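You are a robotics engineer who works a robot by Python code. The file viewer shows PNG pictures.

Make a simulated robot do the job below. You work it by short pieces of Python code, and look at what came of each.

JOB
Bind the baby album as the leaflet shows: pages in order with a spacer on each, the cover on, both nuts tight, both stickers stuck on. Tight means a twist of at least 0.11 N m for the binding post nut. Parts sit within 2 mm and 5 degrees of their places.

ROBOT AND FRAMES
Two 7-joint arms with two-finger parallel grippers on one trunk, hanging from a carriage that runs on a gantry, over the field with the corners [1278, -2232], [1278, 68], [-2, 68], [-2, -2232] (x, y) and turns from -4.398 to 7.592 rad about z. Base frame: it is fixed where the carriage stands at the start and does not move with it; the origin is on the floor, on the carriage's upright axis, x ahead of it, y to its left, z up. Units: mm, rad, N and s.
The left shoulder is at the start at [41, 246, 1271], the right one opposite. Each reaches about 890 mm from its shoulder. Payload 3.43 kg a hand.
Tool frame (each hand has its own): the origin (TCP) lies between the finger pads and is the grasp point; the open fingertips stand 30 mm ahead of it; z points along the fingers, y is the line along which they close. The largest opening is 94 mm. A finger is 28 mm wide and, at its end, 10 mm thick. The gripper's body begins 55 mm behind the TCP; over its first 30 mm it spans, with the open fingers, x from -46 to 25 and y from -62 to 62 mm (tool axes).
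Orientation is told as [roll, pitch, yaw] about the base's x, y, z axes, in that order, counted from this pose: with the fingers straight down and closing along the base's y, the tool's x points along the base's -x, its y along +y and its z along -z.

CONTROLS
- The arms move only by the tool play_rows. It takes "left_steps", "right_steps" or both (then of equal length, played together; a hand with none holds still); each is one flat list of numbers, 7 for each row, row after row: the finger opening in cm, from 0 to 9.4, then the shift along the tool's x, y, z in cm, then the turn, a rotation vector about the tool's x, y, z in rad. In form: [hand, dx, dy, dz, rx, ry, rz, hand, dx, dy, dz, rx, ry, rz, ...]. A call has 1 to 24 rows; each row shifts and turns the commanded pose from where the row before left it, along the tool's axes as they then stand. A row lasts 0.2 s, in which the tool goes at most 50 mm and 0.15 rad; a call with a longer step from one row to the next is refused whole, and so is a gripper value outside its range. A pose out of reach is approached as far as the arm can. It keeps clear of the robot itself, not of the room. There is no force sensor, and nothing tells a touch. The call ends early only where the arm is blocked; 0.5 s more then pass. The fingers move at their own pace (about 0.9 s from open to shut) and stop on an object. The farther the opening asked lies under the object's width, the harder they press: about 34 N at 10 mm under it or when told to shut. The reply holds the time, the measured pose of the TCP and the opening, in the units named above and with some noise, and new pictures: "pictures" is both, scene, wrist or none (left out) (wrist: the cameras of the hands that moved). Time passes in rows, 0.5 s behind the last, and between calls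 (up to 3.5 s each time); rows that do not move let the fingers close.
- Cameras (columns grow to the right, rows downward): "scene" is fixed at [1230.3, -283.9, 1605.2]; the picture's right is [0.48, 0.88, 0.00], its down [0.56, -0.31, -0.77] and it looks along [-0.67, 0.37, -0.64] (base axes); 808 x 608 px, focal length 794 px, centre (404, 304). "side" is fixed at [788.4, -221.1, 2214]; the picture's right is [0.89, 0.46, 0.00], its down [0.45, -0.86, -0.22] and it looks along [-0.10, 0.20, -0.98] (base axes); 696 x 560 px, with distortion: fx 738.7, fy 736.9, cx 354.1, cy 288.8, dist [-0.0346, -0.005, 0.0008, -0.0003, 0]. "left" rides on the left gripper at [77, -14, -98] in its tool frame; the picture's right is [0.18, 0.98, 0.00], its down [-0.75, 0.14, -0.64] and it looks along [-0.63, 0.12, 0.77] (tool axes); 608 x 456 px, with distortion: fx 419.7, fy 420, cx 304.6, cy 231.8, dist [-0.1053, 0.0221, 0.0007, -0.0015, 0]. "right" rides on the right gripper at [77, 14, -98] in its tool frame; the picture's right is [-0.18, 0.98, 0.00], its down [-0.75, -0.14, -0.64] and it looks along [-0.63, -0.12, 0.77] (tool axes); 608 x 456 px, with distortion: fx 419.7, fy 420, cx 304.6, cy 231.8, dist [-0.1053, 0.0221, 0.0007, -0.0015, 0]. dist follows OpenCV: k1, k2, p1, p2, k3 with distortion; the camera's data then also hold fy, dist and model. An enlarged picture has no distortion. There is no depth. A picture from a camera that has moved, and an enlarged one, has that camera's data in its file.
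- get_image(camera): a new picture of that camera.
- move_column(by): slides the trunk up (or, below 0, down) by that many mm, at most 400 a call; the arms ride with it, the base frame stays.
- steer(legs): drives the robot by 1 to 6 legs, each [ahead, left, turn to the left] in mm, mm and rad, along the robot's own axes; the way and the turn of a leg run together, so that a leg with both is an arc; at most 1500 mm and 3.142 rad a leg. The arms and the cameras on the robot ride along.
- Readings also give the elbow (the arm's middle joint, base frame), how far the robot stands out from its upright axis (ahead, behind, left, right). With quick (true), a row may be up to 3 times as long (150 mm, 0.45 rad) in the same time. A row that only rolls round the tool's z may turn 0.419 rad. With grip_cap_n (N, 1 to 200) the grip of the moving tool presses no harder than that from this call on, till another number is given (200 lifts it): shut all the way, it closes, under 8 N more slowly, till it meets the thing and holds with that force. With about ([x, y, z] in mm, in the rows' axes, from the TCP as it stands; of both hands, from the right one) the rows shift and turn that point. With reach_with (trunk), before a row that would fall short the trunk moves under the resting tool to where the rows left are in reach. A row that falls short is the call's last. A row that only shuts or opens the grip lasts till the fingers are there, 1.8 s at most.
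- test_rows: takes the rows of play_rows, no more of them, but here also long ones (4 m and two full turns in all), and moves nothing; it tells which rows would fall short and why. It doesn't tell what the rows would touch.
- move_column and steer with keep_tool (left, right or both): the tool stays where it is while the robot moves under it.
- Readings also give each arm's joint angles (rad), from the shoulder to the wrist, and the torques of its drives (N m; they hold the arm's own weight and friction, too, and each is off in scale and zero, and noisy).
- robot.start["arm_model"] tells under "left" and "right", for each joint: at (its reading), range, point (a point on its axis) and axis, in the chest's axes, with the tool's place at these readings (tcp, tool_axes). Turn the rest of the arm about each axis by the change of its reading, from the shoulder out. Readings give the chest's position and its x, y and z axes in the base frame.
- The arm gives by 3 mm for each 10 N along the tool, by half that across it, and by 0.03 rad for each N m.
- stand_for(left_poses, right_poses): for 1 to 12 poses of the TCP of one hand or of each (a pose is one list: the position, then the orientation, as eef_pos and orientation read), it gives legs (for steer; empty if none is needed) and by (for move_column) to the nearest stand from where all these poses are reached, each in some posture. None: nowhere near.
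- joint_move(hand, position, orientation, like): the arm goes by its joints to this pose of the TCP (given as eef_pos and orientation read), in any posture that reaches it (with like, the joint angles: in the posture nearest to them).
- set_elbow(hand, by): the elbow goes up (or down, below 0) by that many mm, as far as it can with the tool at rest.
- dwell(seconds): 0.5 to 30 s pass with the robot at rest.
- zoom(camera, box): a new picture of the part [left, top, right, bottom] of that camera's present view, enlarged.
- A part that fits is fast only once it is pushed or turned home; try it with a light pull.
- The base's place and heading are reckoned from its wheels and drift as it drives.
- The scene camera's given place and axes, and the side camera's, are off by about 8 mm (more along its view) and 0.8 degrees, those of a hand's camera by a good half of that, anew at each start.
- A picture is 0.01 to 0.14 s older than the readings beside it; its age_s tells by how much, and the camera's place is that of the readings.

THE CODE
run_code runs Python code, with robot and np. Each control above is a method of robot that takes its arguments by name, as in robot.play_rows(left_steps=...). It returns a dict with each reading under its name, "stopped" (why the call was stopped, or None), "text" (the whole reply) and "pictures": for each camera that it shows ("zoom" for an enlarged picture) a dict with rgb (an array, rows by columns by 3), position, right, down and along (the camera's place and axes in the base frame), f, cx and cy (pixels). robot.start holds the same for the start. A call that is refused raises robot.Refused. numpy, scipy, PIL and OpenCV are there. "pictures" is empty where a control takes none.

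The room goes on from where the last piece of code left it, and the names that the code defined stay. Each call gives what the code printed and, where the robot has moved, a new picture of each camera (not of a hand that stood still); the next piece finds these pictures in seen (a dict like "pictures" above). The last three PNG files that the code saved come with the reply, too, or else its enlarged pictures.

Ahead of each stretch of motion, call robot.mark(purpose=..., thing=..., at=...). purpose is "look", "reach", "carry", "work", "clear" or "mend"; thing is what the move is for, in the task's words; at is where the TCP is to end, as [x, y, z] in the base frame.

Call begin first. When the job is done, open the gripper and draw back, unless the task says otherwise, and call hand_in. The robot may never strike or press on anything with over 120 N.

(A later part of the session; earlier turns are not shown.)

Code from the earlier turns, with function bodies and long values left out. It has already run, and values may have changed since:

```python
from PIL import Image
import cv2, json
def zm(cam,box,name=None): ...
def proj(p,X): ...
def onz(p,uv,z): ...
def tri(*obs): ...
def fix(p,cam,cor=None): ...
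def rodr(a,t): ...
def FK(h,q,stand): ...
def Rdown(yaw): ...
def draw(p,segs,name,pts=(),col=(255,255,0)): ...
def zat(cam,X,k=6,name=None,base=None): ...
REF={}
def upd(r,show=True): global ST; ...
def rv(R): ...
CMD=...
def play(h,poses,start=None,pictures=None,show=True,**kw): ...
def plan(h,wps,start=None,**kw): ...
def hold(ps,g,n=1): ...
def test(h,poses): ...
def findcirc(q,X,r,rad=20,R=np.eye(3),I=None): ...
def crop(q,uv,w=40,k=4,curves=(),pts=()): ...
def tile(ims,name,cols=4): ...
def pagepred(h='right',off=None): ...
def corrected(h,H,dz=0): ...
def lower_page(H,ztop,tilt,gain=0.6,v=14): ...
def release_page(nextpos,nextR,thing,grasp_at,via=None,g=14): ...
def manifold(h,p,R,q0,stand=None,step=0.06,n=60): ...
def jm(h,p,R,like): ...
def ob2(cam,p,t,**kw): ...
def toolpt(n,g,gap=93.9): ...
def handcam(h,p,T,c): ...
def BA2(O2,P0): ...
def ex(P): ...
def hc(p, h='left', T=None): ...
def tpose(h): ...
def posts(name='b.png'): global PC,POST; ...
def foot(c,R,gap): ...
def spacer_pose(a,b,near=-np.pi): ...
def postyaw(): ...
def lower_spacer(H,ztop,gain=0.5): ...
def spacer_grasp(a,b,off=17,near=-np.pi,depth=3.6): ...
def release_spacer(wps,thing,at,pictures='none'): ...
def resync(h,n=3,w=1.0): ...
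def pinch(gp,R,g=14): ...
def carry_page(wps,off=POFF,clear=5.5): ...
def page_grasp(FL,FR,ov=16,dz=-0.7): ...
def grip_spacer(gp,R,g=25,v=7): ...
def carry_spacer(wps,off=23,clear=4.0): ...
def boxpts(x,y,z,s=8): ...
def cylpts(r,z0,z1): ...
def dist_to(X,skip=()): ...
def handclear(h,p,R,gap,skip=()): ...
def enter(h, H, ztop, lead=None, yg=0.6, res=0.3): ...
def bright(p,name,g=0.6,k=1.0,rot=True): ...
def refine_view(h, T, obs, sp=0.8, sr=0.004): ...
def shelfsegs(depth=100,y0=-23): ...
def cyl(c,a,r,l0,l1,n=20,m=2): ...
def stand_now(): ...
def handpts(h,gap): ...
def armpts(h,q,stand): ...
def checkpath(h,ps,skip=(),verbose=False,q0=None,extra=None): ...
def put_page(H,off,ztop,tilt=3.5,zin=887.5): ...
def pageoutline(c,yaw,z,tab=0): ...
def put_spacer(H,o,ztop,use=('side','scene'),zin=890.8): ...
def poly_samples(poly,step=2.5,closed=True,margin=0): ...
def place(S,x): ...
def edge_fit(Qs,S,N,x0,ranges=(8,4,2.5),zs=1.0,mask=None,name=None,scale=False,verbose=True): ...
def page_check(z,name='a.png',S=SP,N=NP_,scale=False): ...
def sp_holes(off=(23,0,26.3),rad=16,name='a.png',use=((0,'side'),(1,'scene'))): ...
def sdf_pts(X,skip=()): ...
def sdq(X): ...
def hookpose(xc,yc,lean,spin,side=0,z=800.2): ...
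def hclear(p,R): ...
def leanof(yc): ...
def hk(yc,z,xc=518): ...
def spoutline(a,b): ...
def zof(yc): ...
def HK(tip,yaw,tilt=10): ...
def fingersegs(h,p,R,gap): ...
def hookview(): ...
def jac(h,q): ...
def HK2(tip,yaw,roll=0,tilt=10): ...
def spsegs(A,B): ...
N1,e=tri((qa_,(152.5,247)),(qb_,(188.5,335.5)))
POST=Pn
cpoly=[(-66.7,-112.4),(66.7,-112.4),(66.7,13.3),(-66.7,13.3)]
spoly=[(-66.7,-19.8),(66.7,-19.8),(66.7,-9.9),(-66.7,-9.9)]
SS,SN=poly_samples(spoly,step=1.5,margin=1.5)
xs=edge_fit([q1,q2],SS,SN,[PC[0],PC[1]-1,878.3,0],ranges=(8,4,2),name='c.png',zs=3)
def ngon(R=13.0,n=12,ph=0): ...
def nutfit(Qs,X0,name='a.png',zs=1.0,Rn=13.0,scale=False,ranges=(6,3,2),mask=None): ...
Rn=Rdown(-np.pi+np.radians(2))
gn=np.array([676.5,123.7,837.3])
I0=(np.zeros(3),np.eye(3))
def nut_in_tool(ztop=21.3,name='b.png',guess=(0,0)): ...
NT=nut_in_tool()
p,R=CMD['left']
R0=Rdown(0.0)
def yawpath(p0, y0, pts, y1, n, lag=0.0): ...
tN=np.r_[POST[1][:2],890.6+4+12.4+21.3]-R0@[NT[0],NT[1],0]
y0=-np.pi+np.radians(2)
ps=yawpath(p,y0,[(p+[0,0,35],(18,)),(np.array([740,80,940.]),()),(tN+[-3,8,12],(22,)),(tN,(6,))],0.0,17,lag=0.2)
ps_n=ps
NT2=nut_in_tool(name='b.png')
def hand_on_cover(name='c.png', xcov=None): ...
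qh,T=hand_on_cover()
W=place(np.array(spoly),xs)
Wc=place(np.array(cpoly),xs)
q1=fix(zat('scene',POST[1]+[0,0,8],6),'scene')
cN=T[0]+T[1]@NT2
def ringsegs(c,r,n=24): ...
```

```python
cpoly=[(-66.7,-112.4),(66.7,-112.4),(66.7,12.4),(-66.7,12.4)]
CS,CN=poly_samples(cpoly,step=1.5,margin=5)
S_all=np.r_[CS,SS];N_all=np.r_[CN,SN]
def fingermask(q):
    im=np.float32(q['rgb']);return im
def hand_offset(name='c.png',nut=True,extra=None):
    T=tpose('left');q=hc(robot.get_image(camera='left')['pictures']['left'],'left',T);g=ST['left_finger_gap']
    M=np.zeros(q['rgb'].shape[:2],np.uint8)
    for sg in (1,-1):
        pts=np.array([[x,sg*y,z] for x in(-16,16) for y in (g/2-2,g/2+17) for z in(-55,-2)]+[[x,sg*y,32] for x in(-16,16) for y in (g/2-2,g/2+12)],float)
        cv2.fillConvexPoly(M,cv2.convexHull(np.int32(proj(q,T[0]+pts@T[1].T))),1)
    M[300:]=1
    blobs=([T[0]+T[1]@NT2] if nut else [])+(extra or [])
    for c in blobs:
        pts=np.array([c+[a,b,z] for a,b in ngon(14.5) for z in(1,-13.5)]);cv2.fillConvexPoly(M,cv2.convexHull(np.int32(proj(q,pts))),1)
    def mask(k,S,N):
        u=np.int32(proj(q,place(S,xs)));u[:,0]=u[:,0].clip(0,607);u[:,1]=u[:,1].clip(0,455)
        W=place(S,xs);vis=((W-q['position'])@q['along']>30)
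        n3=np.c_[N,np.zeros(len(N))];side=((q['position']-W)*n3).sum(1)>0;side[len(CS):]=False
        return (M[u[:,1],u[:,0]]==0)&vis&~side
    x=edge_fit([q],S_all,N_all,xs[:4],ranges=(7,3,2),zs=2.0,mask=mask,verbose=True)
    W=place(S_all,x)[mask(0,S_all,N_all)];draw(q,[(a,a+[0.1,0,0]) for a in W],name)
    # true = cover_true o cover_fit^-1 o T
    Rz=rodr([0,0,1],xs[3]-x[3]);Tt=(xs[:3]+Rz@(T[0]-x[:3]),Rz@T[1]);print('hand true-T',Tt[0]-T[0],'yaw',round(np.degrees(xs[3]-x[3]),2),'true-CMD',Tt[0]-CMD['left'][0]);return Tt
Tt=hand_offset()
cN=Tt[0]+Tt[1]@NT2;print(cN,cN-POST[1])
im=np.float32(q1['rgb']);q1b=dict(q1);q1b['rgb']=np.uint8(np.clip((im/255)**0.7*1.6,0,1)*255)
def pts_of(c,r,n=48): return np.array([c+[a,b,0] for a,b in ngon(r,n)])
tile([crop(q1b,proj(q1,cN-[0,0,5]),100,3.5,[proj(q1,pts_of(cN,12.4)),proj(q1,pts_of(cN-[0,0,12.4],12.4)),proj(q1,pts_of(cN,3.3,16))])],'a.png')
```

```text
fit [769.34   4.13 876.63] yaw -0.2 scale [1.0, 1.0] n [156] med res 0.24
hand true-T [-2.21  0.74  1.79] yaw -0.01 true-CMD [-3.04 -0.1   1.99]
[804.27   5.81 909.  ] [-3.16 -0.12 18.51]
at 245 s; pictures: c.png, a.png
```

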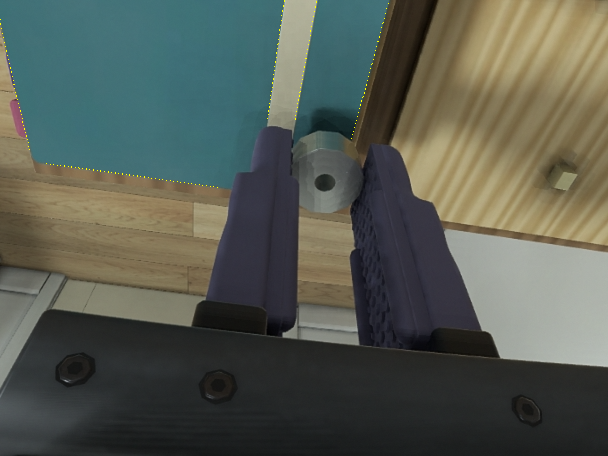

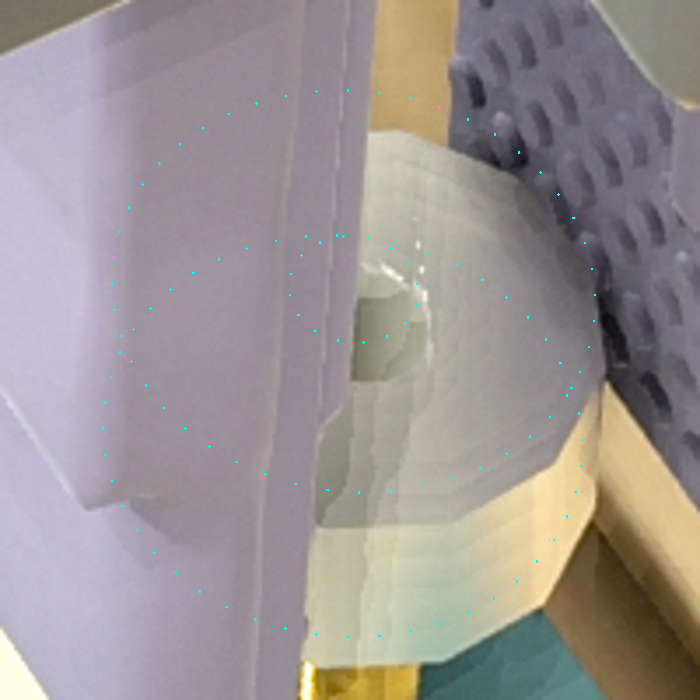

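```python
uvs=proj(q1,cN)+[3.0,10.3]
qh=hc(robot.get_image(camera='left')['pictures']['left'],'left',Tt);uvh=proj(qh,cN)
X,e=tri((q1,uvs),(qh,uvh));print(X,e,X-POST[1],'in tool',(X-Tt[0])@Tt[1])
for z in (906.5,907.2,908): print(z,onz(q1,uvs,z)-POST[1],onz(qh,uvh,z)-POST[1])
print(FK('left',np.array(ST['left_joint angles']),stand_now())[0])
```

```text
[805.36   6.   907.21] [0.1, 0.1] [-2.07  0.07 16.72] in tool [ 0.39  0.02 23.09]
906.5 [-2.5   0.24 16.01] [-1.57  0.31 16.01]
907.2 [-2.08 -0.05 16.71] [-2.02  0.19 16.71]
908 [-1.6  -0.39 17.51] [-2.53  0.06 17.51]
[807.63   5.32 927.75]
at 245 s; pictures: none, as the robot has not moved
```

```python
p,R=CMD['left'];d=np.array([1.9,0,0])
ps=[(p+0.6*d+[0,0,-0.4],R,0),(p+d+[0,0,-1.5],R,0),(p+d+[0,0,-3.0],R,0),(p+d+[0,0,-4.5],R,0),(p+d+[0,0,-6],R,0),(p+d+[0,0,-7],R,0)]
play('left',ps,pictures='none');print(ST['left_joint torques'],'FK',FK('left',np.array(ST['left_joint angles']),stand_now())[0])
def nutview(cN,name='a.png',k=3.5):
    q1=fix(zat('scene',cN-[0,0,8],6),'scene');im=np.float32(q1['rgb']);q1b=dict(q1);q1b['rgb']=np.uint8(np.clip((im/255)**0.7*1.5,0,1)*255)
    tile([crop(q1b,proj(q1,cN-[0,0,8]),100,k,[proj(q1,pts_of(cN,12.4)),proj(q1,pts_of(cN-[0,0,12.4],12.4)),proj(q1,pts_of(cN,3.3,16))])],name);return q1
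cN=np.r_[POST[1][:2],900.2];q1=nutview(cN)
NT3=nut_in_tool(name='b.png')
```

```text
left t 246.4 rows 6 pos [810.5   6.2 922.4] err [-0.25  0.12  1.1 ] rot err deg [ 0.06  0.06 -0.29] gap 23.8 q [1.052, 0.986, -1.489, 1.812, -1.286, -0.354, 2.332] elbow [632.9, 213.4, 1273.8] chest [404.2, -299.1, 1373.8]
[13.7, 2.84, 5.33, 2.32, 0.1, 0.12, -0.02] FK [809.7    5.19 920.98]
nut in tool [ 1.46 -0.17 21.3 ] 4.7
at 246 s; pictures: scene, left, side, a.png, b.png
```

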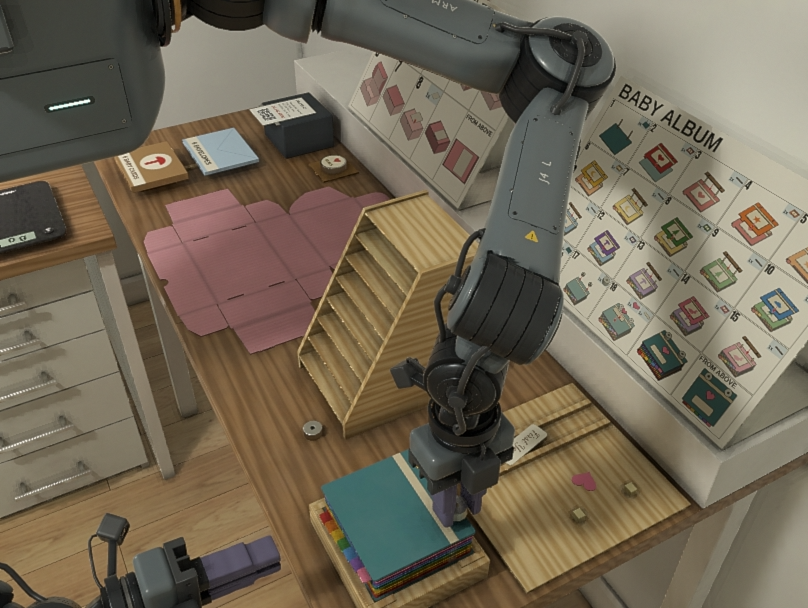

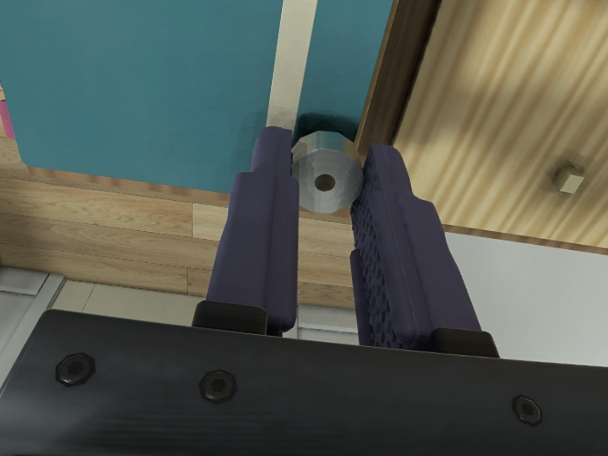

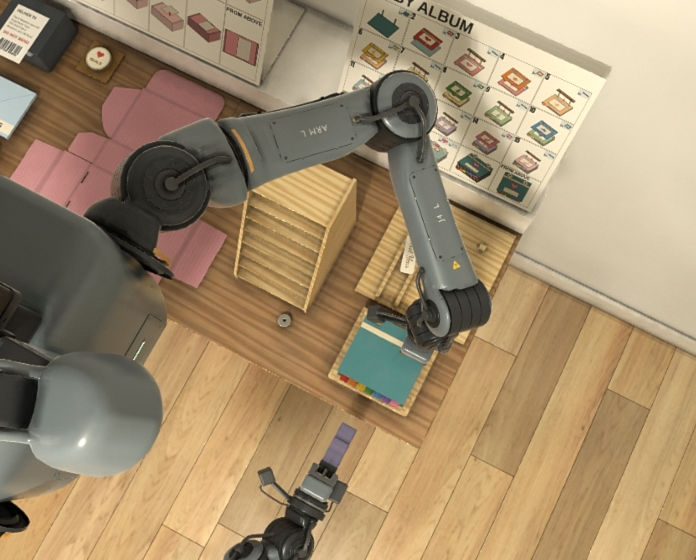

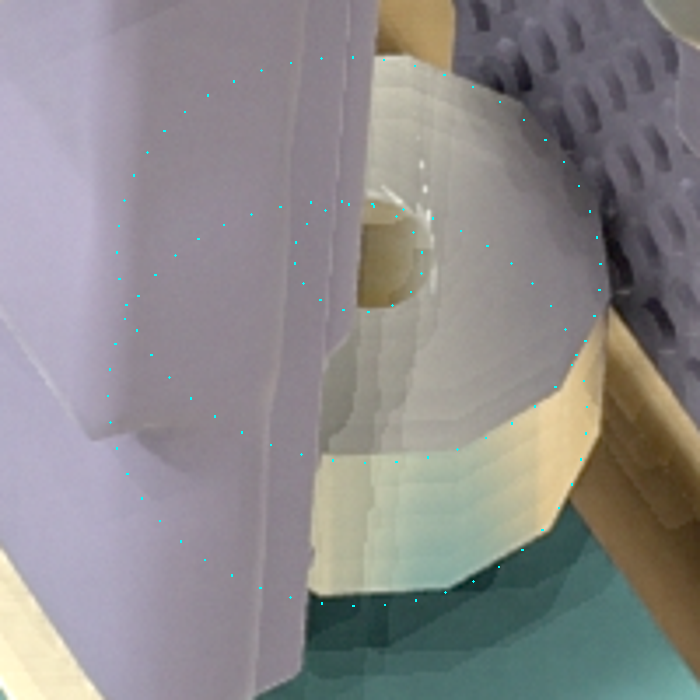

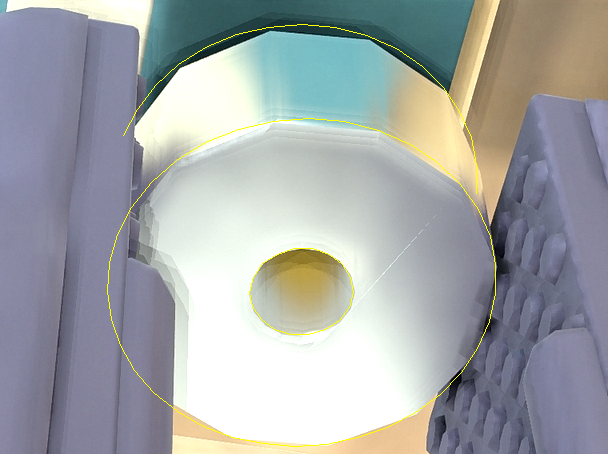

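```python
p,R=CMD['left'];d=np.array([-0.2,-0.2,0])
ps=[(p+d*u+[0,0,-4*u],R,0) for u in (0.3,0.7,1)]
play('left',ps,pictures='none');print(ST['left_joint torques'],'FK',FK('left',np.array(ST['left_joint angles']),stand_now())[0])
print(np.round(jac('left',ST['left_joint angles']),2))
cN=np.r_[POST[1][:2],896.5];q1=nutview(cN)
NT3=nut_in_tool(name='b.png')
```

```text
left t 247.2 rows 3 pos [809.4   6.1 917.9] err [-1.15  0.22  0.6 ] rot err deg [ 0.06  0.06 -0.29] gap 23.8 q [1.045, 0.981, -1.491, 1.805, -1.278, -0.36, 2.327] elbow [630.6, 211.0, 1268.9] chest [404.2, -299.1, 1373.8]
[13.91, 2.76, 5.44, 2.7, 0.02, 0.1, 0.0] FK [809.5    4.32 917.04]
[[ 0.46 -0.    0.36 -0.   -1.    0.  ]
 [-0.05  0.54  0.03  0.5  -0.    0.86]
 [ 0.36 -0.12  0.27 -0.48 -0.83  0.28]
 [-0.17 -0.31  0.1  -0.44 -0.04 -0.9 ]
 [ 0.19 -0.18 -0.   -0.65 -0.68  0.35]
 [-0.13 -0.14 -0.   -0.72  0.69  0.  ]
 [-0.   -0.   -0.    0.   -0.    1.  ]]
nut in tool [ 1.46 -0.18 21.3 ] 5.8
at 247 s; pictures: scene, left, side, a.png, b.png
```

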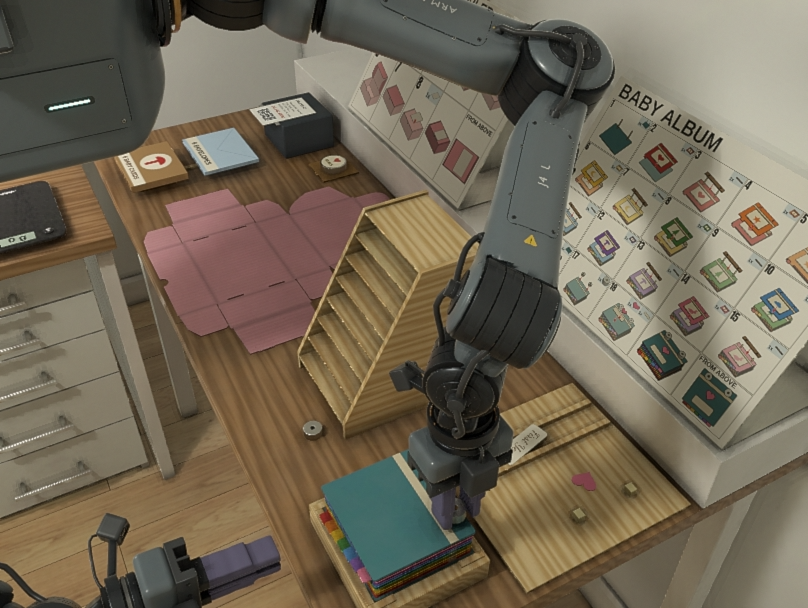

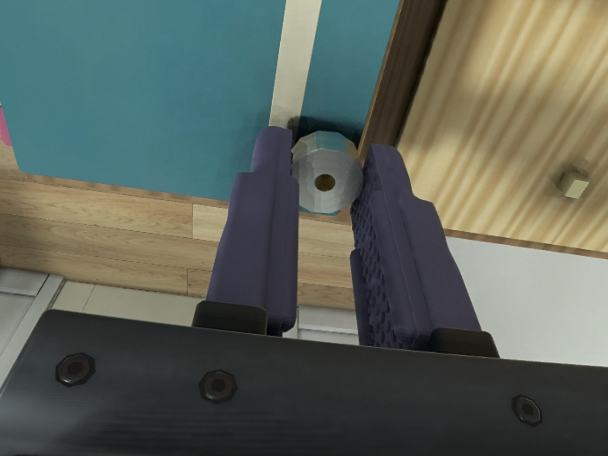

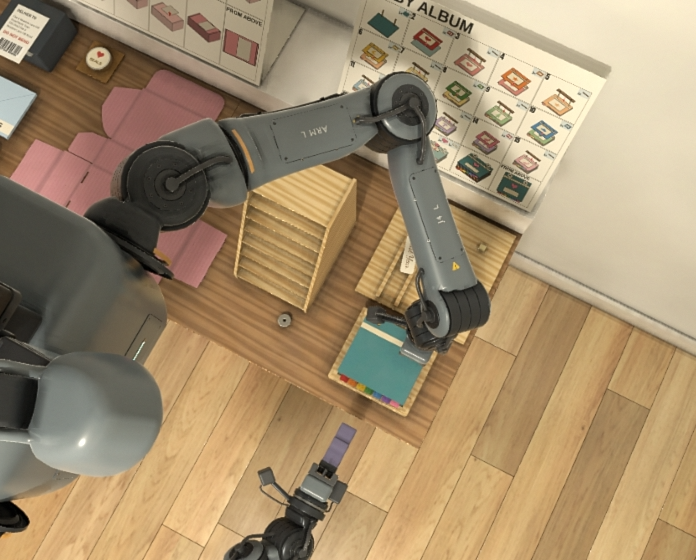

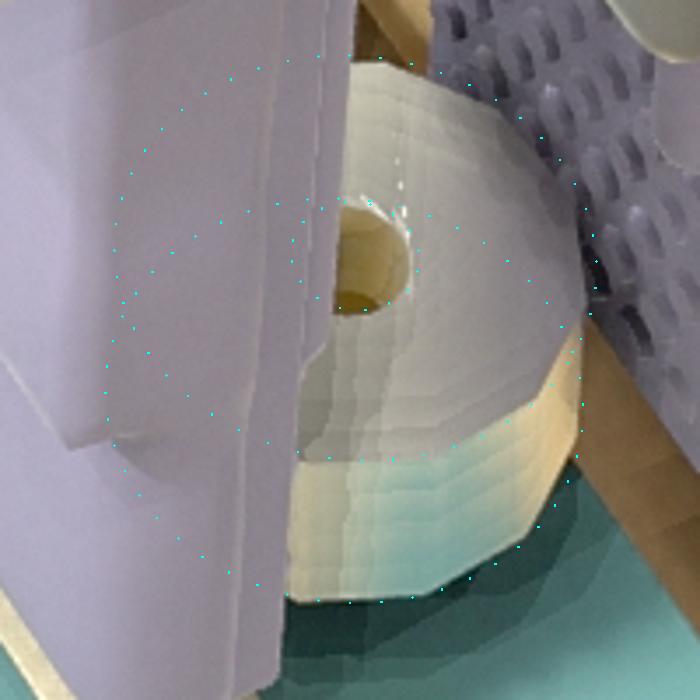

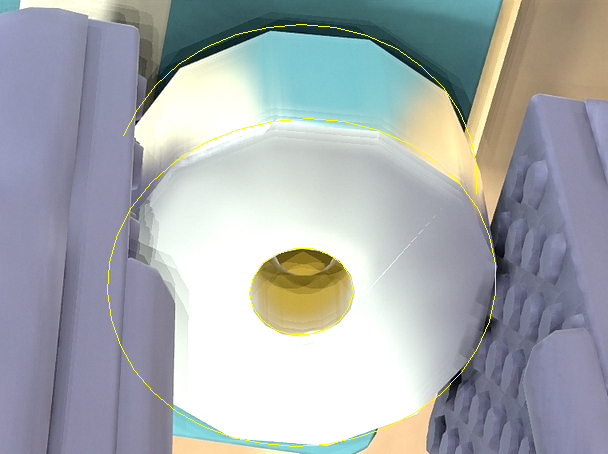

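```python
p,R=CMD['left'];d=np.array([0.1,0.5,0])
ps=[(p+d*min(1,2*u)+[0,0,-5*u],R,0) for u in (0.25,0.55,0.82,1)]
play('left',ps,pictures='none');print(ST['left_joint torques'],'FK',FK('left',np.array(ST['left_joint angles']),stand_now())[0])
cN=np.r_[POST[1][:2],891.5];q1=nutview(cN)
NT3=nut_in_tool(name='b.png')
```

```text
left t 248.1 rows 4 pos [809.1   5.6 914.6] err [-1.55 -0.78  2.3 ] rot err deg [-0.06  0.06 -0.29] gap 23.8 q [1.04, 0.981, -1.492, 1.798, -1.271, -0.36, 2.32] elbow [631.1, 212.0, 1264.5] chest [404.2, -299.0, 1373.8]
[13.0, 2.86, 4.99, 2.19, 0.13, -0.12, 0.03] FK [809.33   5.53 914.24]
nut in tool [ 1.51 -0.17 21.3 ] 6.1
at 248 s; pictures: scene, side, a.png, b.png
```

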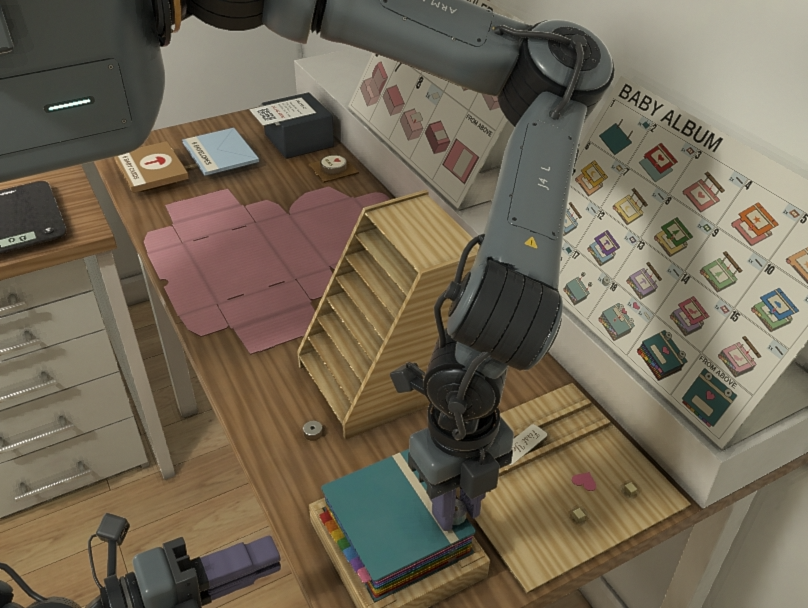

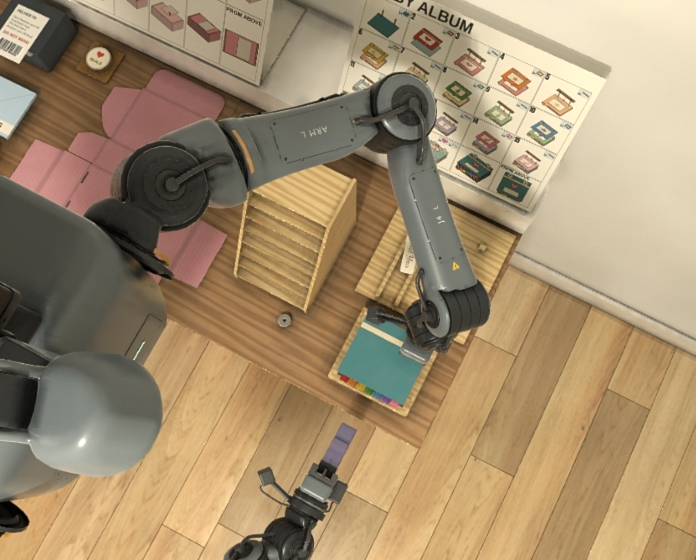

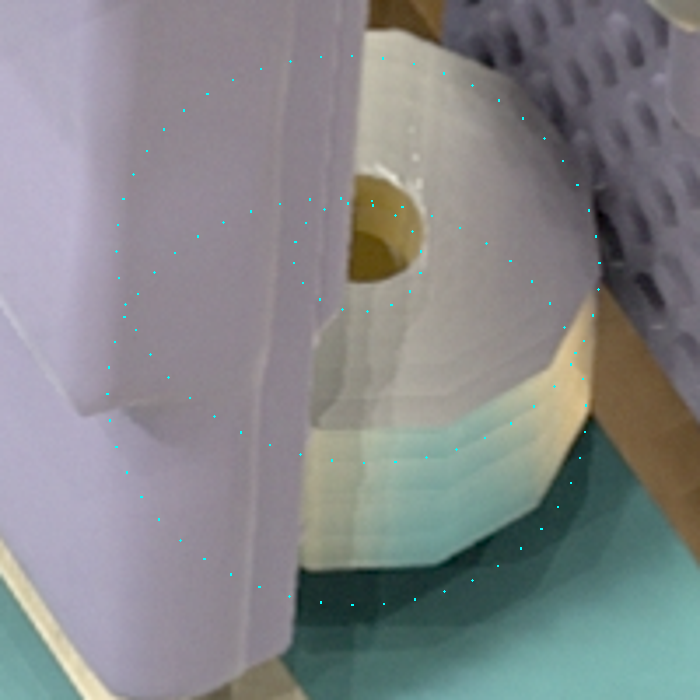

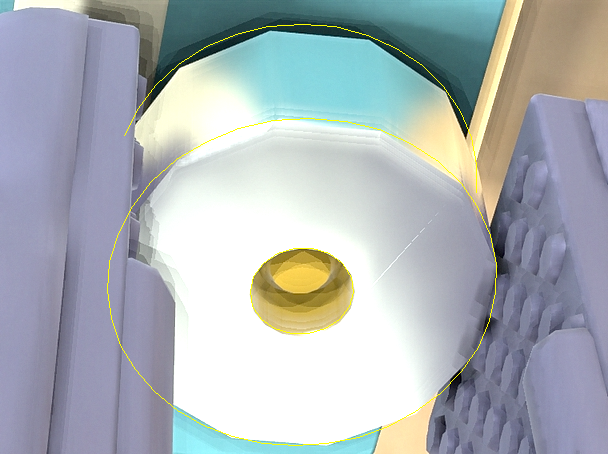

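```python
def yaw_of(R): return np.arctan2(-R[1,0],-R[0,0])
def turn(ang,dz=0,ecc=(1.35,-0.15),g=0,rate=0.32,show=True,dxy=(0,0),**kw):
    p,R=CMD['left'];e=np.array([ecc[0],ecc[1],0]);c=p+R@e;n=int(np.ceil(abs(ang)/rate))+1;ps=[]
    w=np.ones(n);w[0]=w[-1]=0.5;s=np.cumsum(w)/w.sum()
    for u in s:
        Rn=rodr([0,0,1],ang*u)@R;ps.append((c+[dxy[0]*u,dxy[1]*u,dz*u]-Rn@e,Rn,g))
    r=play('left',ps,pictures='none',quick=True,**kw);print('   torques',ST['left_joint torques'],'FKz',round(FK('left',np.array(ST['left_joint angles']),stand_now())[0][2],1));return r
REF['nutA0']=zm('left',[265,125,385,215])
robot.mark(purpose='work',thing='binding post nut',at=[807,6,911])
turn(-3.3,dz=-0.5)
cN=np.r_[POST[1][:2],893];q1=nutview(cN)
NT3=nut_in_tool(name='b.png')
```

```text
left t 250.9 rows 12 pos [806.    5.7 915. ] err [-1.95 -0.59  3.2 ] rot err deg [ 0.19  0.09 -0.35] gap 23.8 q [1.29, 0.965, -1.841, 1.826, -1.121, -0.278, -0.911] elbow [652.5, 209.1, 1307.3] chest [404.1, -299.2, 1375.4]
   torques [14.07, 1.1, 4.55, 1.39, 0.18, 0.08, 0.09] FKz 914.2
nut in tool [ 1.12 -0.09 21.3 ] 5.4
at 251 s; pictures: scene, left, side, a.png, b.png
```

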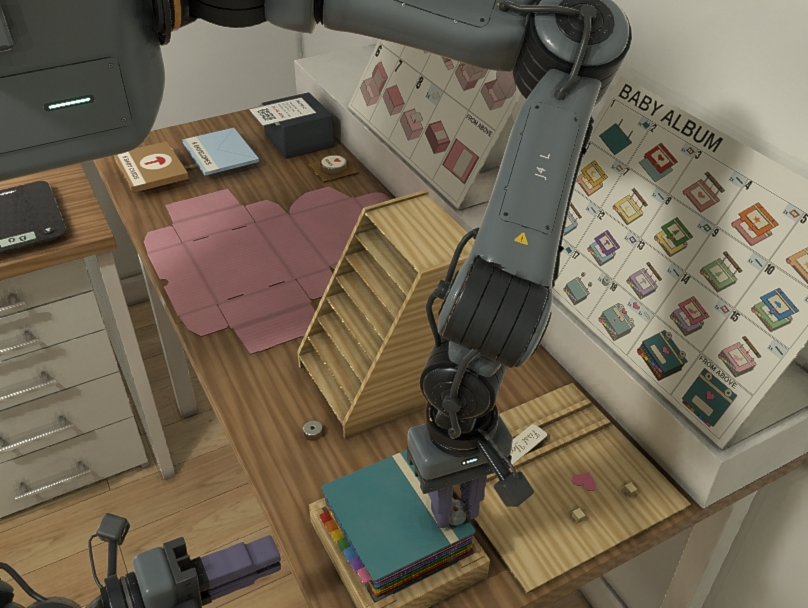

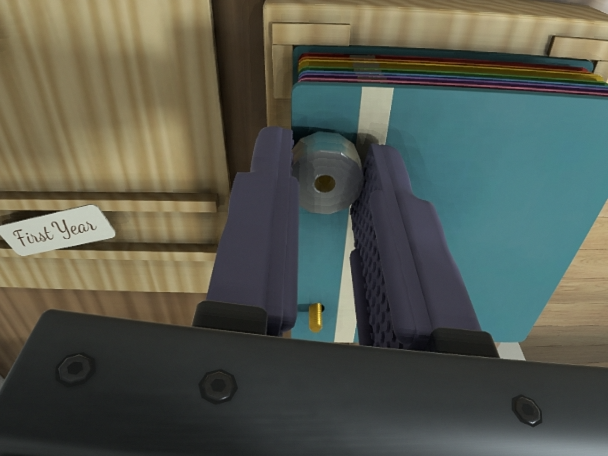

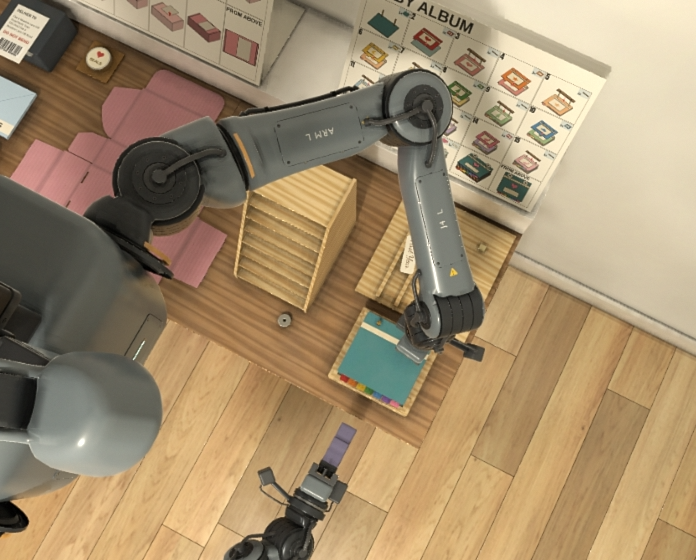

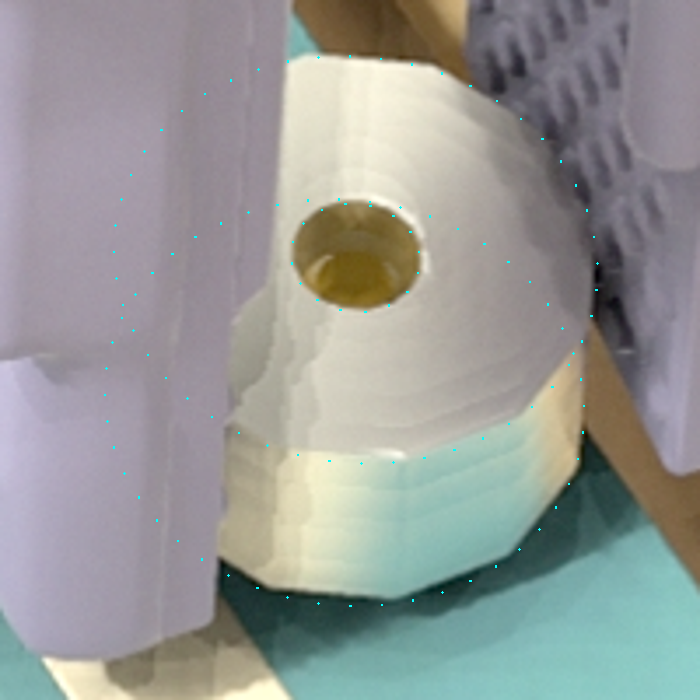

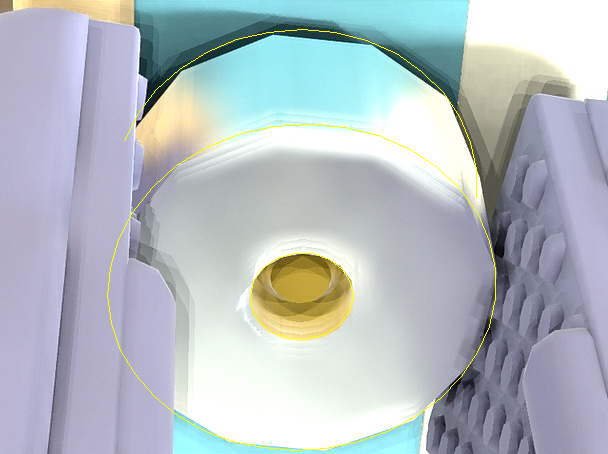

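```python
REF['nutA1']=zm('left',[265,125,385,215])
print(ST.get("left joints allow a turn about the tool's z of"),robot.start['arm_model']['left']['range'][-1])
turn(-1.95,dz=0)
REF['nutA2']=zm('left',[265,125,385,215])
def boretile(keys,name='b.png'):
    ims=[]
    for k in keys:
        im=np.float32((REF[k] if isinstance(k,str) else k)['rgb'])[220:360,230:370];im=np.uint8(np.clip((im/255)**0.8*1.5,0,1)*255);ims.append(Image.fromarray(im).resize((280,280),Image.BICUBIC))
    W=Image.new('RGB',(280*len(ims),280));[W.paste(im,(280*i,0)) for i,im in enumerate(ims)];W.save(name)
boretile(['nutA0','nutA1','nutA2'])
NT3=nut_in_tool(name='c.png')
```

```text
[2.269, -4.014] [-3.00197, 3.00197]
left t 252.8 rows 8 pos [808.1   6.4 914. ] err [-1.77 -1.07  2.2 ] rot err deg [ 0.01  0.13 -0.13] gap 23.8 q [1.477, 0.923, -2.093, 1.841, -1.005, -0.206, -2.805] elbow [670.9, 198.3, 1337.3] chest [403.2, -299.1, 1372.5]
   torques [15.55, -0.96, 5.02, 1.36, -0.06, 0.25, -0.02] FKz 914.1
nut in tool [ 1.1  -0.04 21.3 ] 6.9
at 253 s; pictures: scene, left, side, b.png, c.png
```

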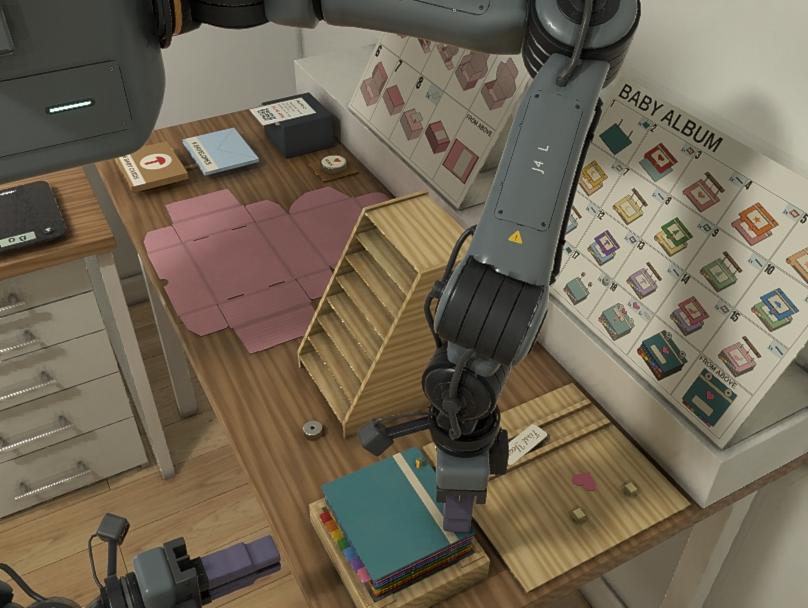

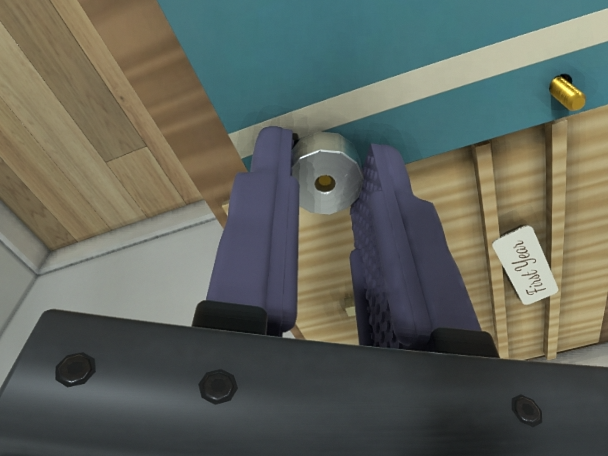

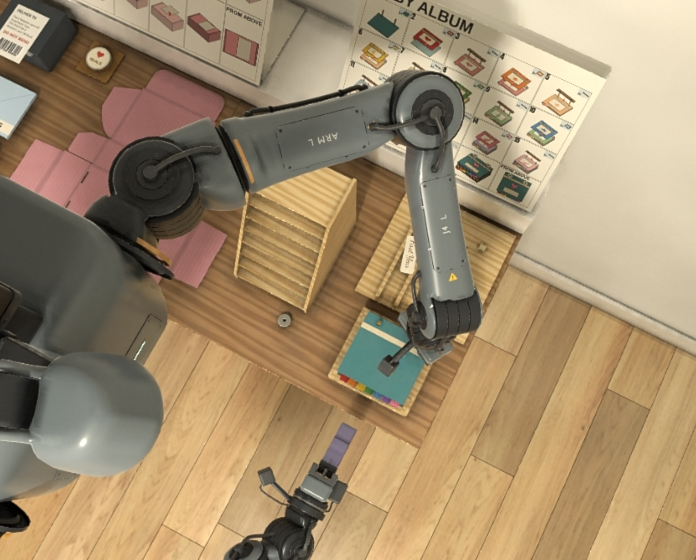

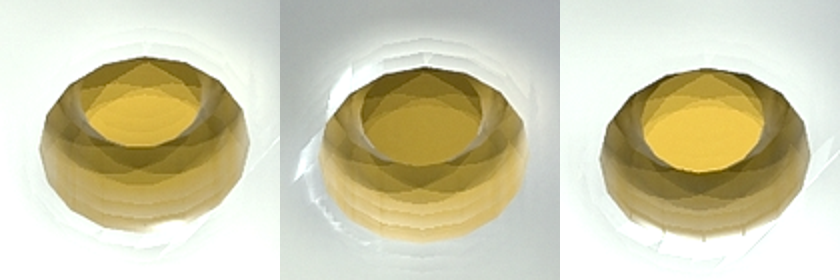

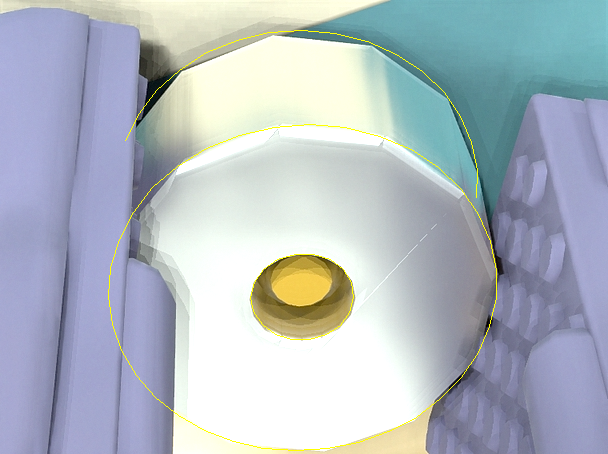

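```python
def rewind(ang,ecc=(0,0),dz=0,g=34,rate=0.40,close=True,dxy=(0,0)):
    p,R=CMD['left'];c=p+R@np.array([ecc[0],ecc[1],0])+[dxy[0],dxy[1],dz];n=int(np.ceil(abs(ang)/rate))+1;ps=[(p,R,g)]
    w=np.ones(n);w[0]=w[-1]=0.5;s=np.cumsum(w)/w.sum()
    for u in s: ps.append((p+(c-p)*min(1,2*u),rodr([0,0,1],ang*u)@R,g))
    if close: ps+=[(ps[-1][0],ps[-1][1],0)]
    return play('left',ps,pictures='none',quick=True)
robot.mark(purpose='work',thing='binding post nut',at=[807,6,912])
rewind(np.radians(330),ecc=(1.2,-0.1),dz=0.3)
REF['nutA3']=zm('left',[265,125,385,215]);NT3=nut_in_tool(name='c.png')
boretile(['nutA2','nutA3'])
```

```text
left t 257.9 rows 18 pos [807.2   5.3 912. ] err [-2.14 -1.08 -0.1 ] rot err deg [-0.21  0.02  0.08] gap 23.4 q [0.99, 0.981, -1.428, 1.796, -1.292, -0.377, 2.824] elbow [627.4, 212.7, 1259.3] chest [404.3, -297.8, 1374.7]
nut in tool [-0.88  0.03 21.3 ] 7.0
at 258 s; pictures: scene, left, side, c.png, b.png
```

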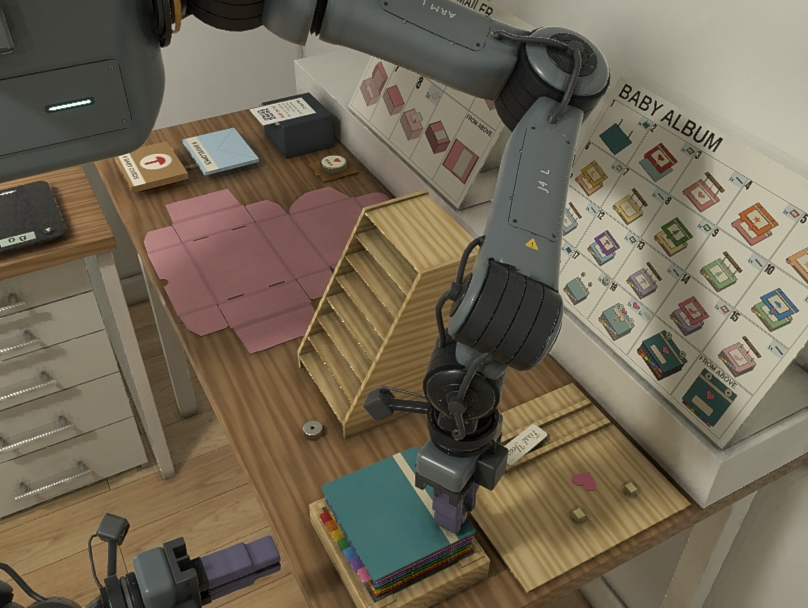

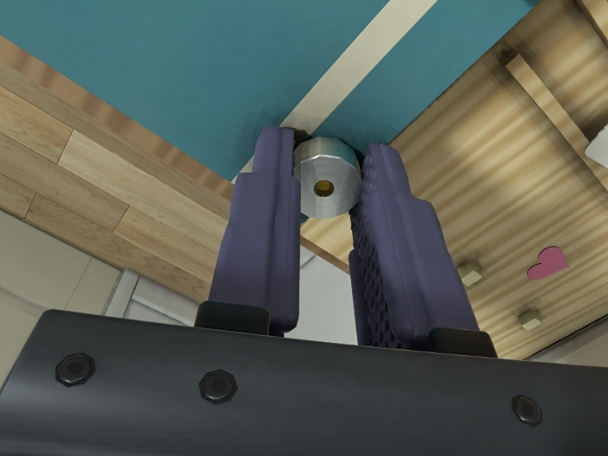

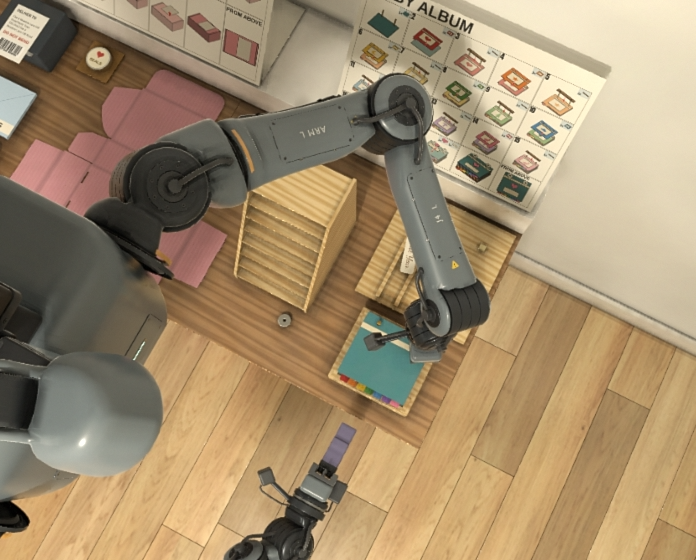

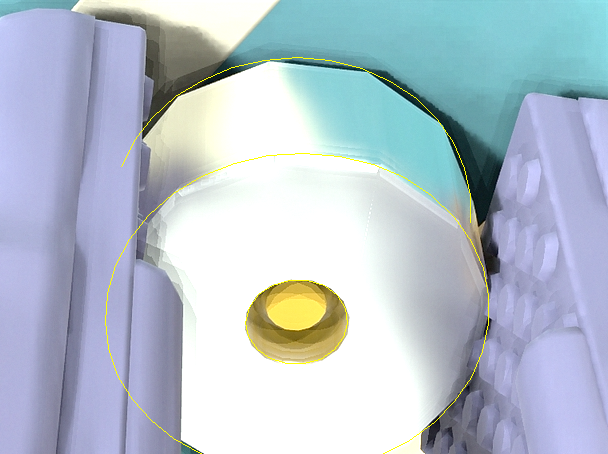

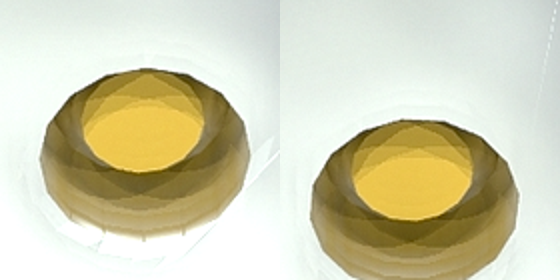

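```python
turn(-np.radians(330),dz=-0.5,ecc=(0.3,0),rate=0.38)
REF['nutA4']=zm('left',[265,125,385,215]);NT3=nut_in_tool(name='c.png',ztop=19.5)
def boretile(keys,name='b.png'):
    ims=[]
    for k in keys:
        im=np.float32((REF[k] if isinstance(k,str) else k)['rgb'])[230:390,220:380];im=np.uint8(np.clip((im/255)**0.8*1.5,0,1)*255);ims.append(Image.fromarray(im).resize((320,320),Image.BICUBIC))
    W=Image.new('RGB',(320*len(ims),320));[W.paste(im,(320*i,0)) for i,im in enumerate(ims)];W.save(name)
boretile(['nutA3','nutA4'])
```

```text
left t 261.7 rows 17 pos [807.2   4.7 913.3] err [-2.03 -1.8   1.7 ] rot err deg [ 0.03  0.05 -0.3 ] gap 22.6 q [1.468, 0.925, -2.087, 1.845, -1.005, -0.215, -2.805] elbow [670.8, 201.3, 1334.9] chest [403.9, -299.0, 1373.1]
   torques [15.93, -0.33, 4.69, 0.71, -0.58, 0.24, 0.02] FKz 913.1
nut in tool [ 0.24 -0.32 19.5 ] 7.5
at 262 s; pictures: scene, left, side, c.png, b.png
```

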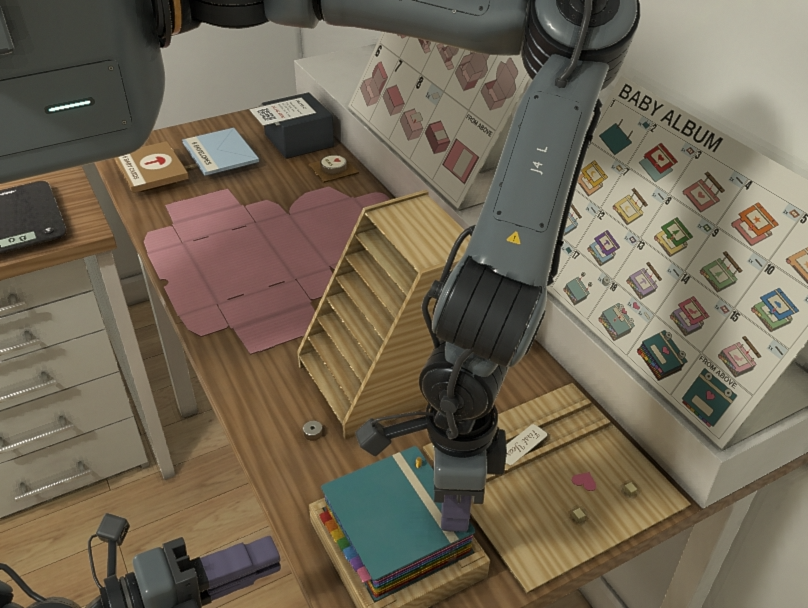

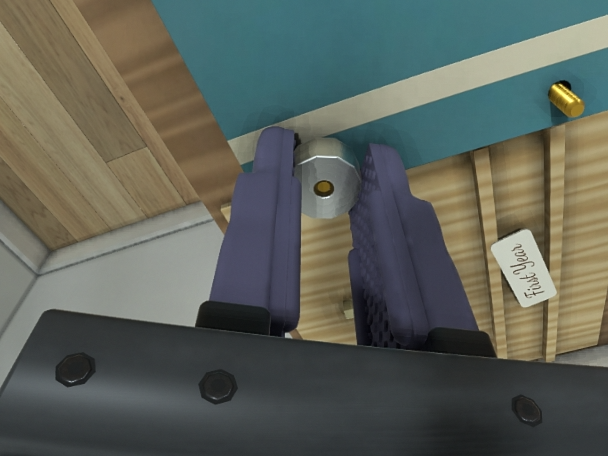

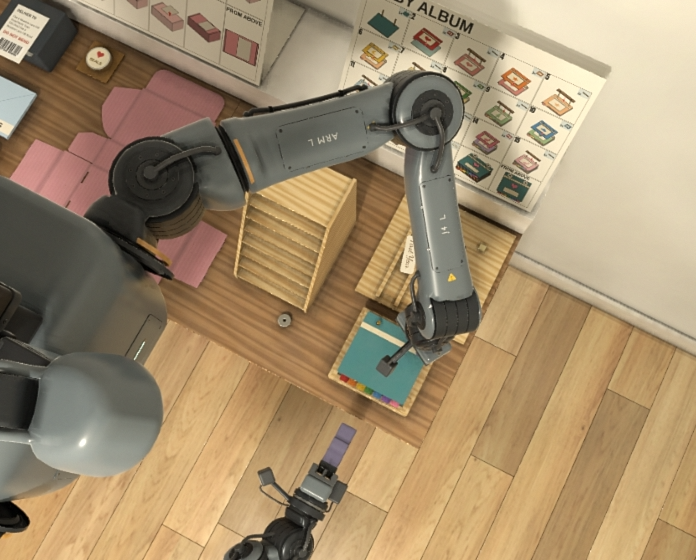

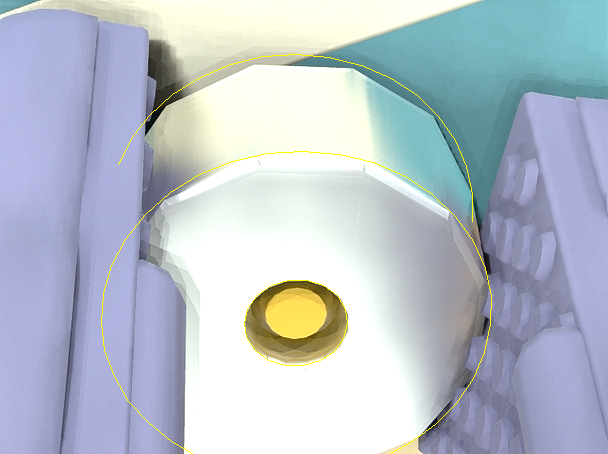

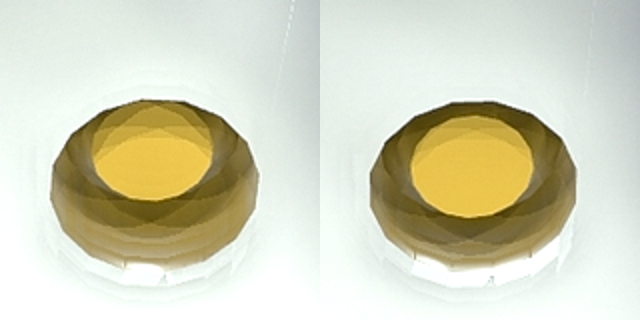

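```python
rewind(np.radians(330),ecc=(0.0,0),dz=0.0)
REF['nutA5']=zm('left',[265,125,385,215])
turn(-np.radians(330),dz=-0.5,ecc=(0.2,0),rate=0.38)
REF['nutA6']=zm('left',[265,125,385,215]);NT3=nut_in_tool(name='c.png',ztop=20)
boretile(['nutA5','nutA6'])
```

```text
left t 266.9 rows 18 pos [809.    4.1 912.9] err [-0.23 -2.4   1.3 ] rot err deg [ 0.15  0.08 -0.15] gap 24.2 q [1.0, 0.977, -1.447, 1.794, -1.281, -0.38, 2.822] elbow [630.4, 208.4, 1263.8] chest [402.9, -298.7, 1376.6]
left t 270.8 rows 17 pos [808.6   4.6 912.9] err [-0.56 -1.97  1.8 ] rot err deg [-0.05  0.03 -0.18] gap 23.9 q [1.449, 0.925, -2.07, 1.834, -1.005, -0.218, -2.815] elbow [668.1, 201.2, 1335.6] chest [403.8, -297.8, 1375.3]
   torques [15.83, -0.56, 5.05, 1.11, 0.02, 0.22, 0.05] FKz 912.2
nut in tool [ 0.91 -0.34 20.  ] 7.8
at 271 s; pictures: scene, side, c.png, b.png
```

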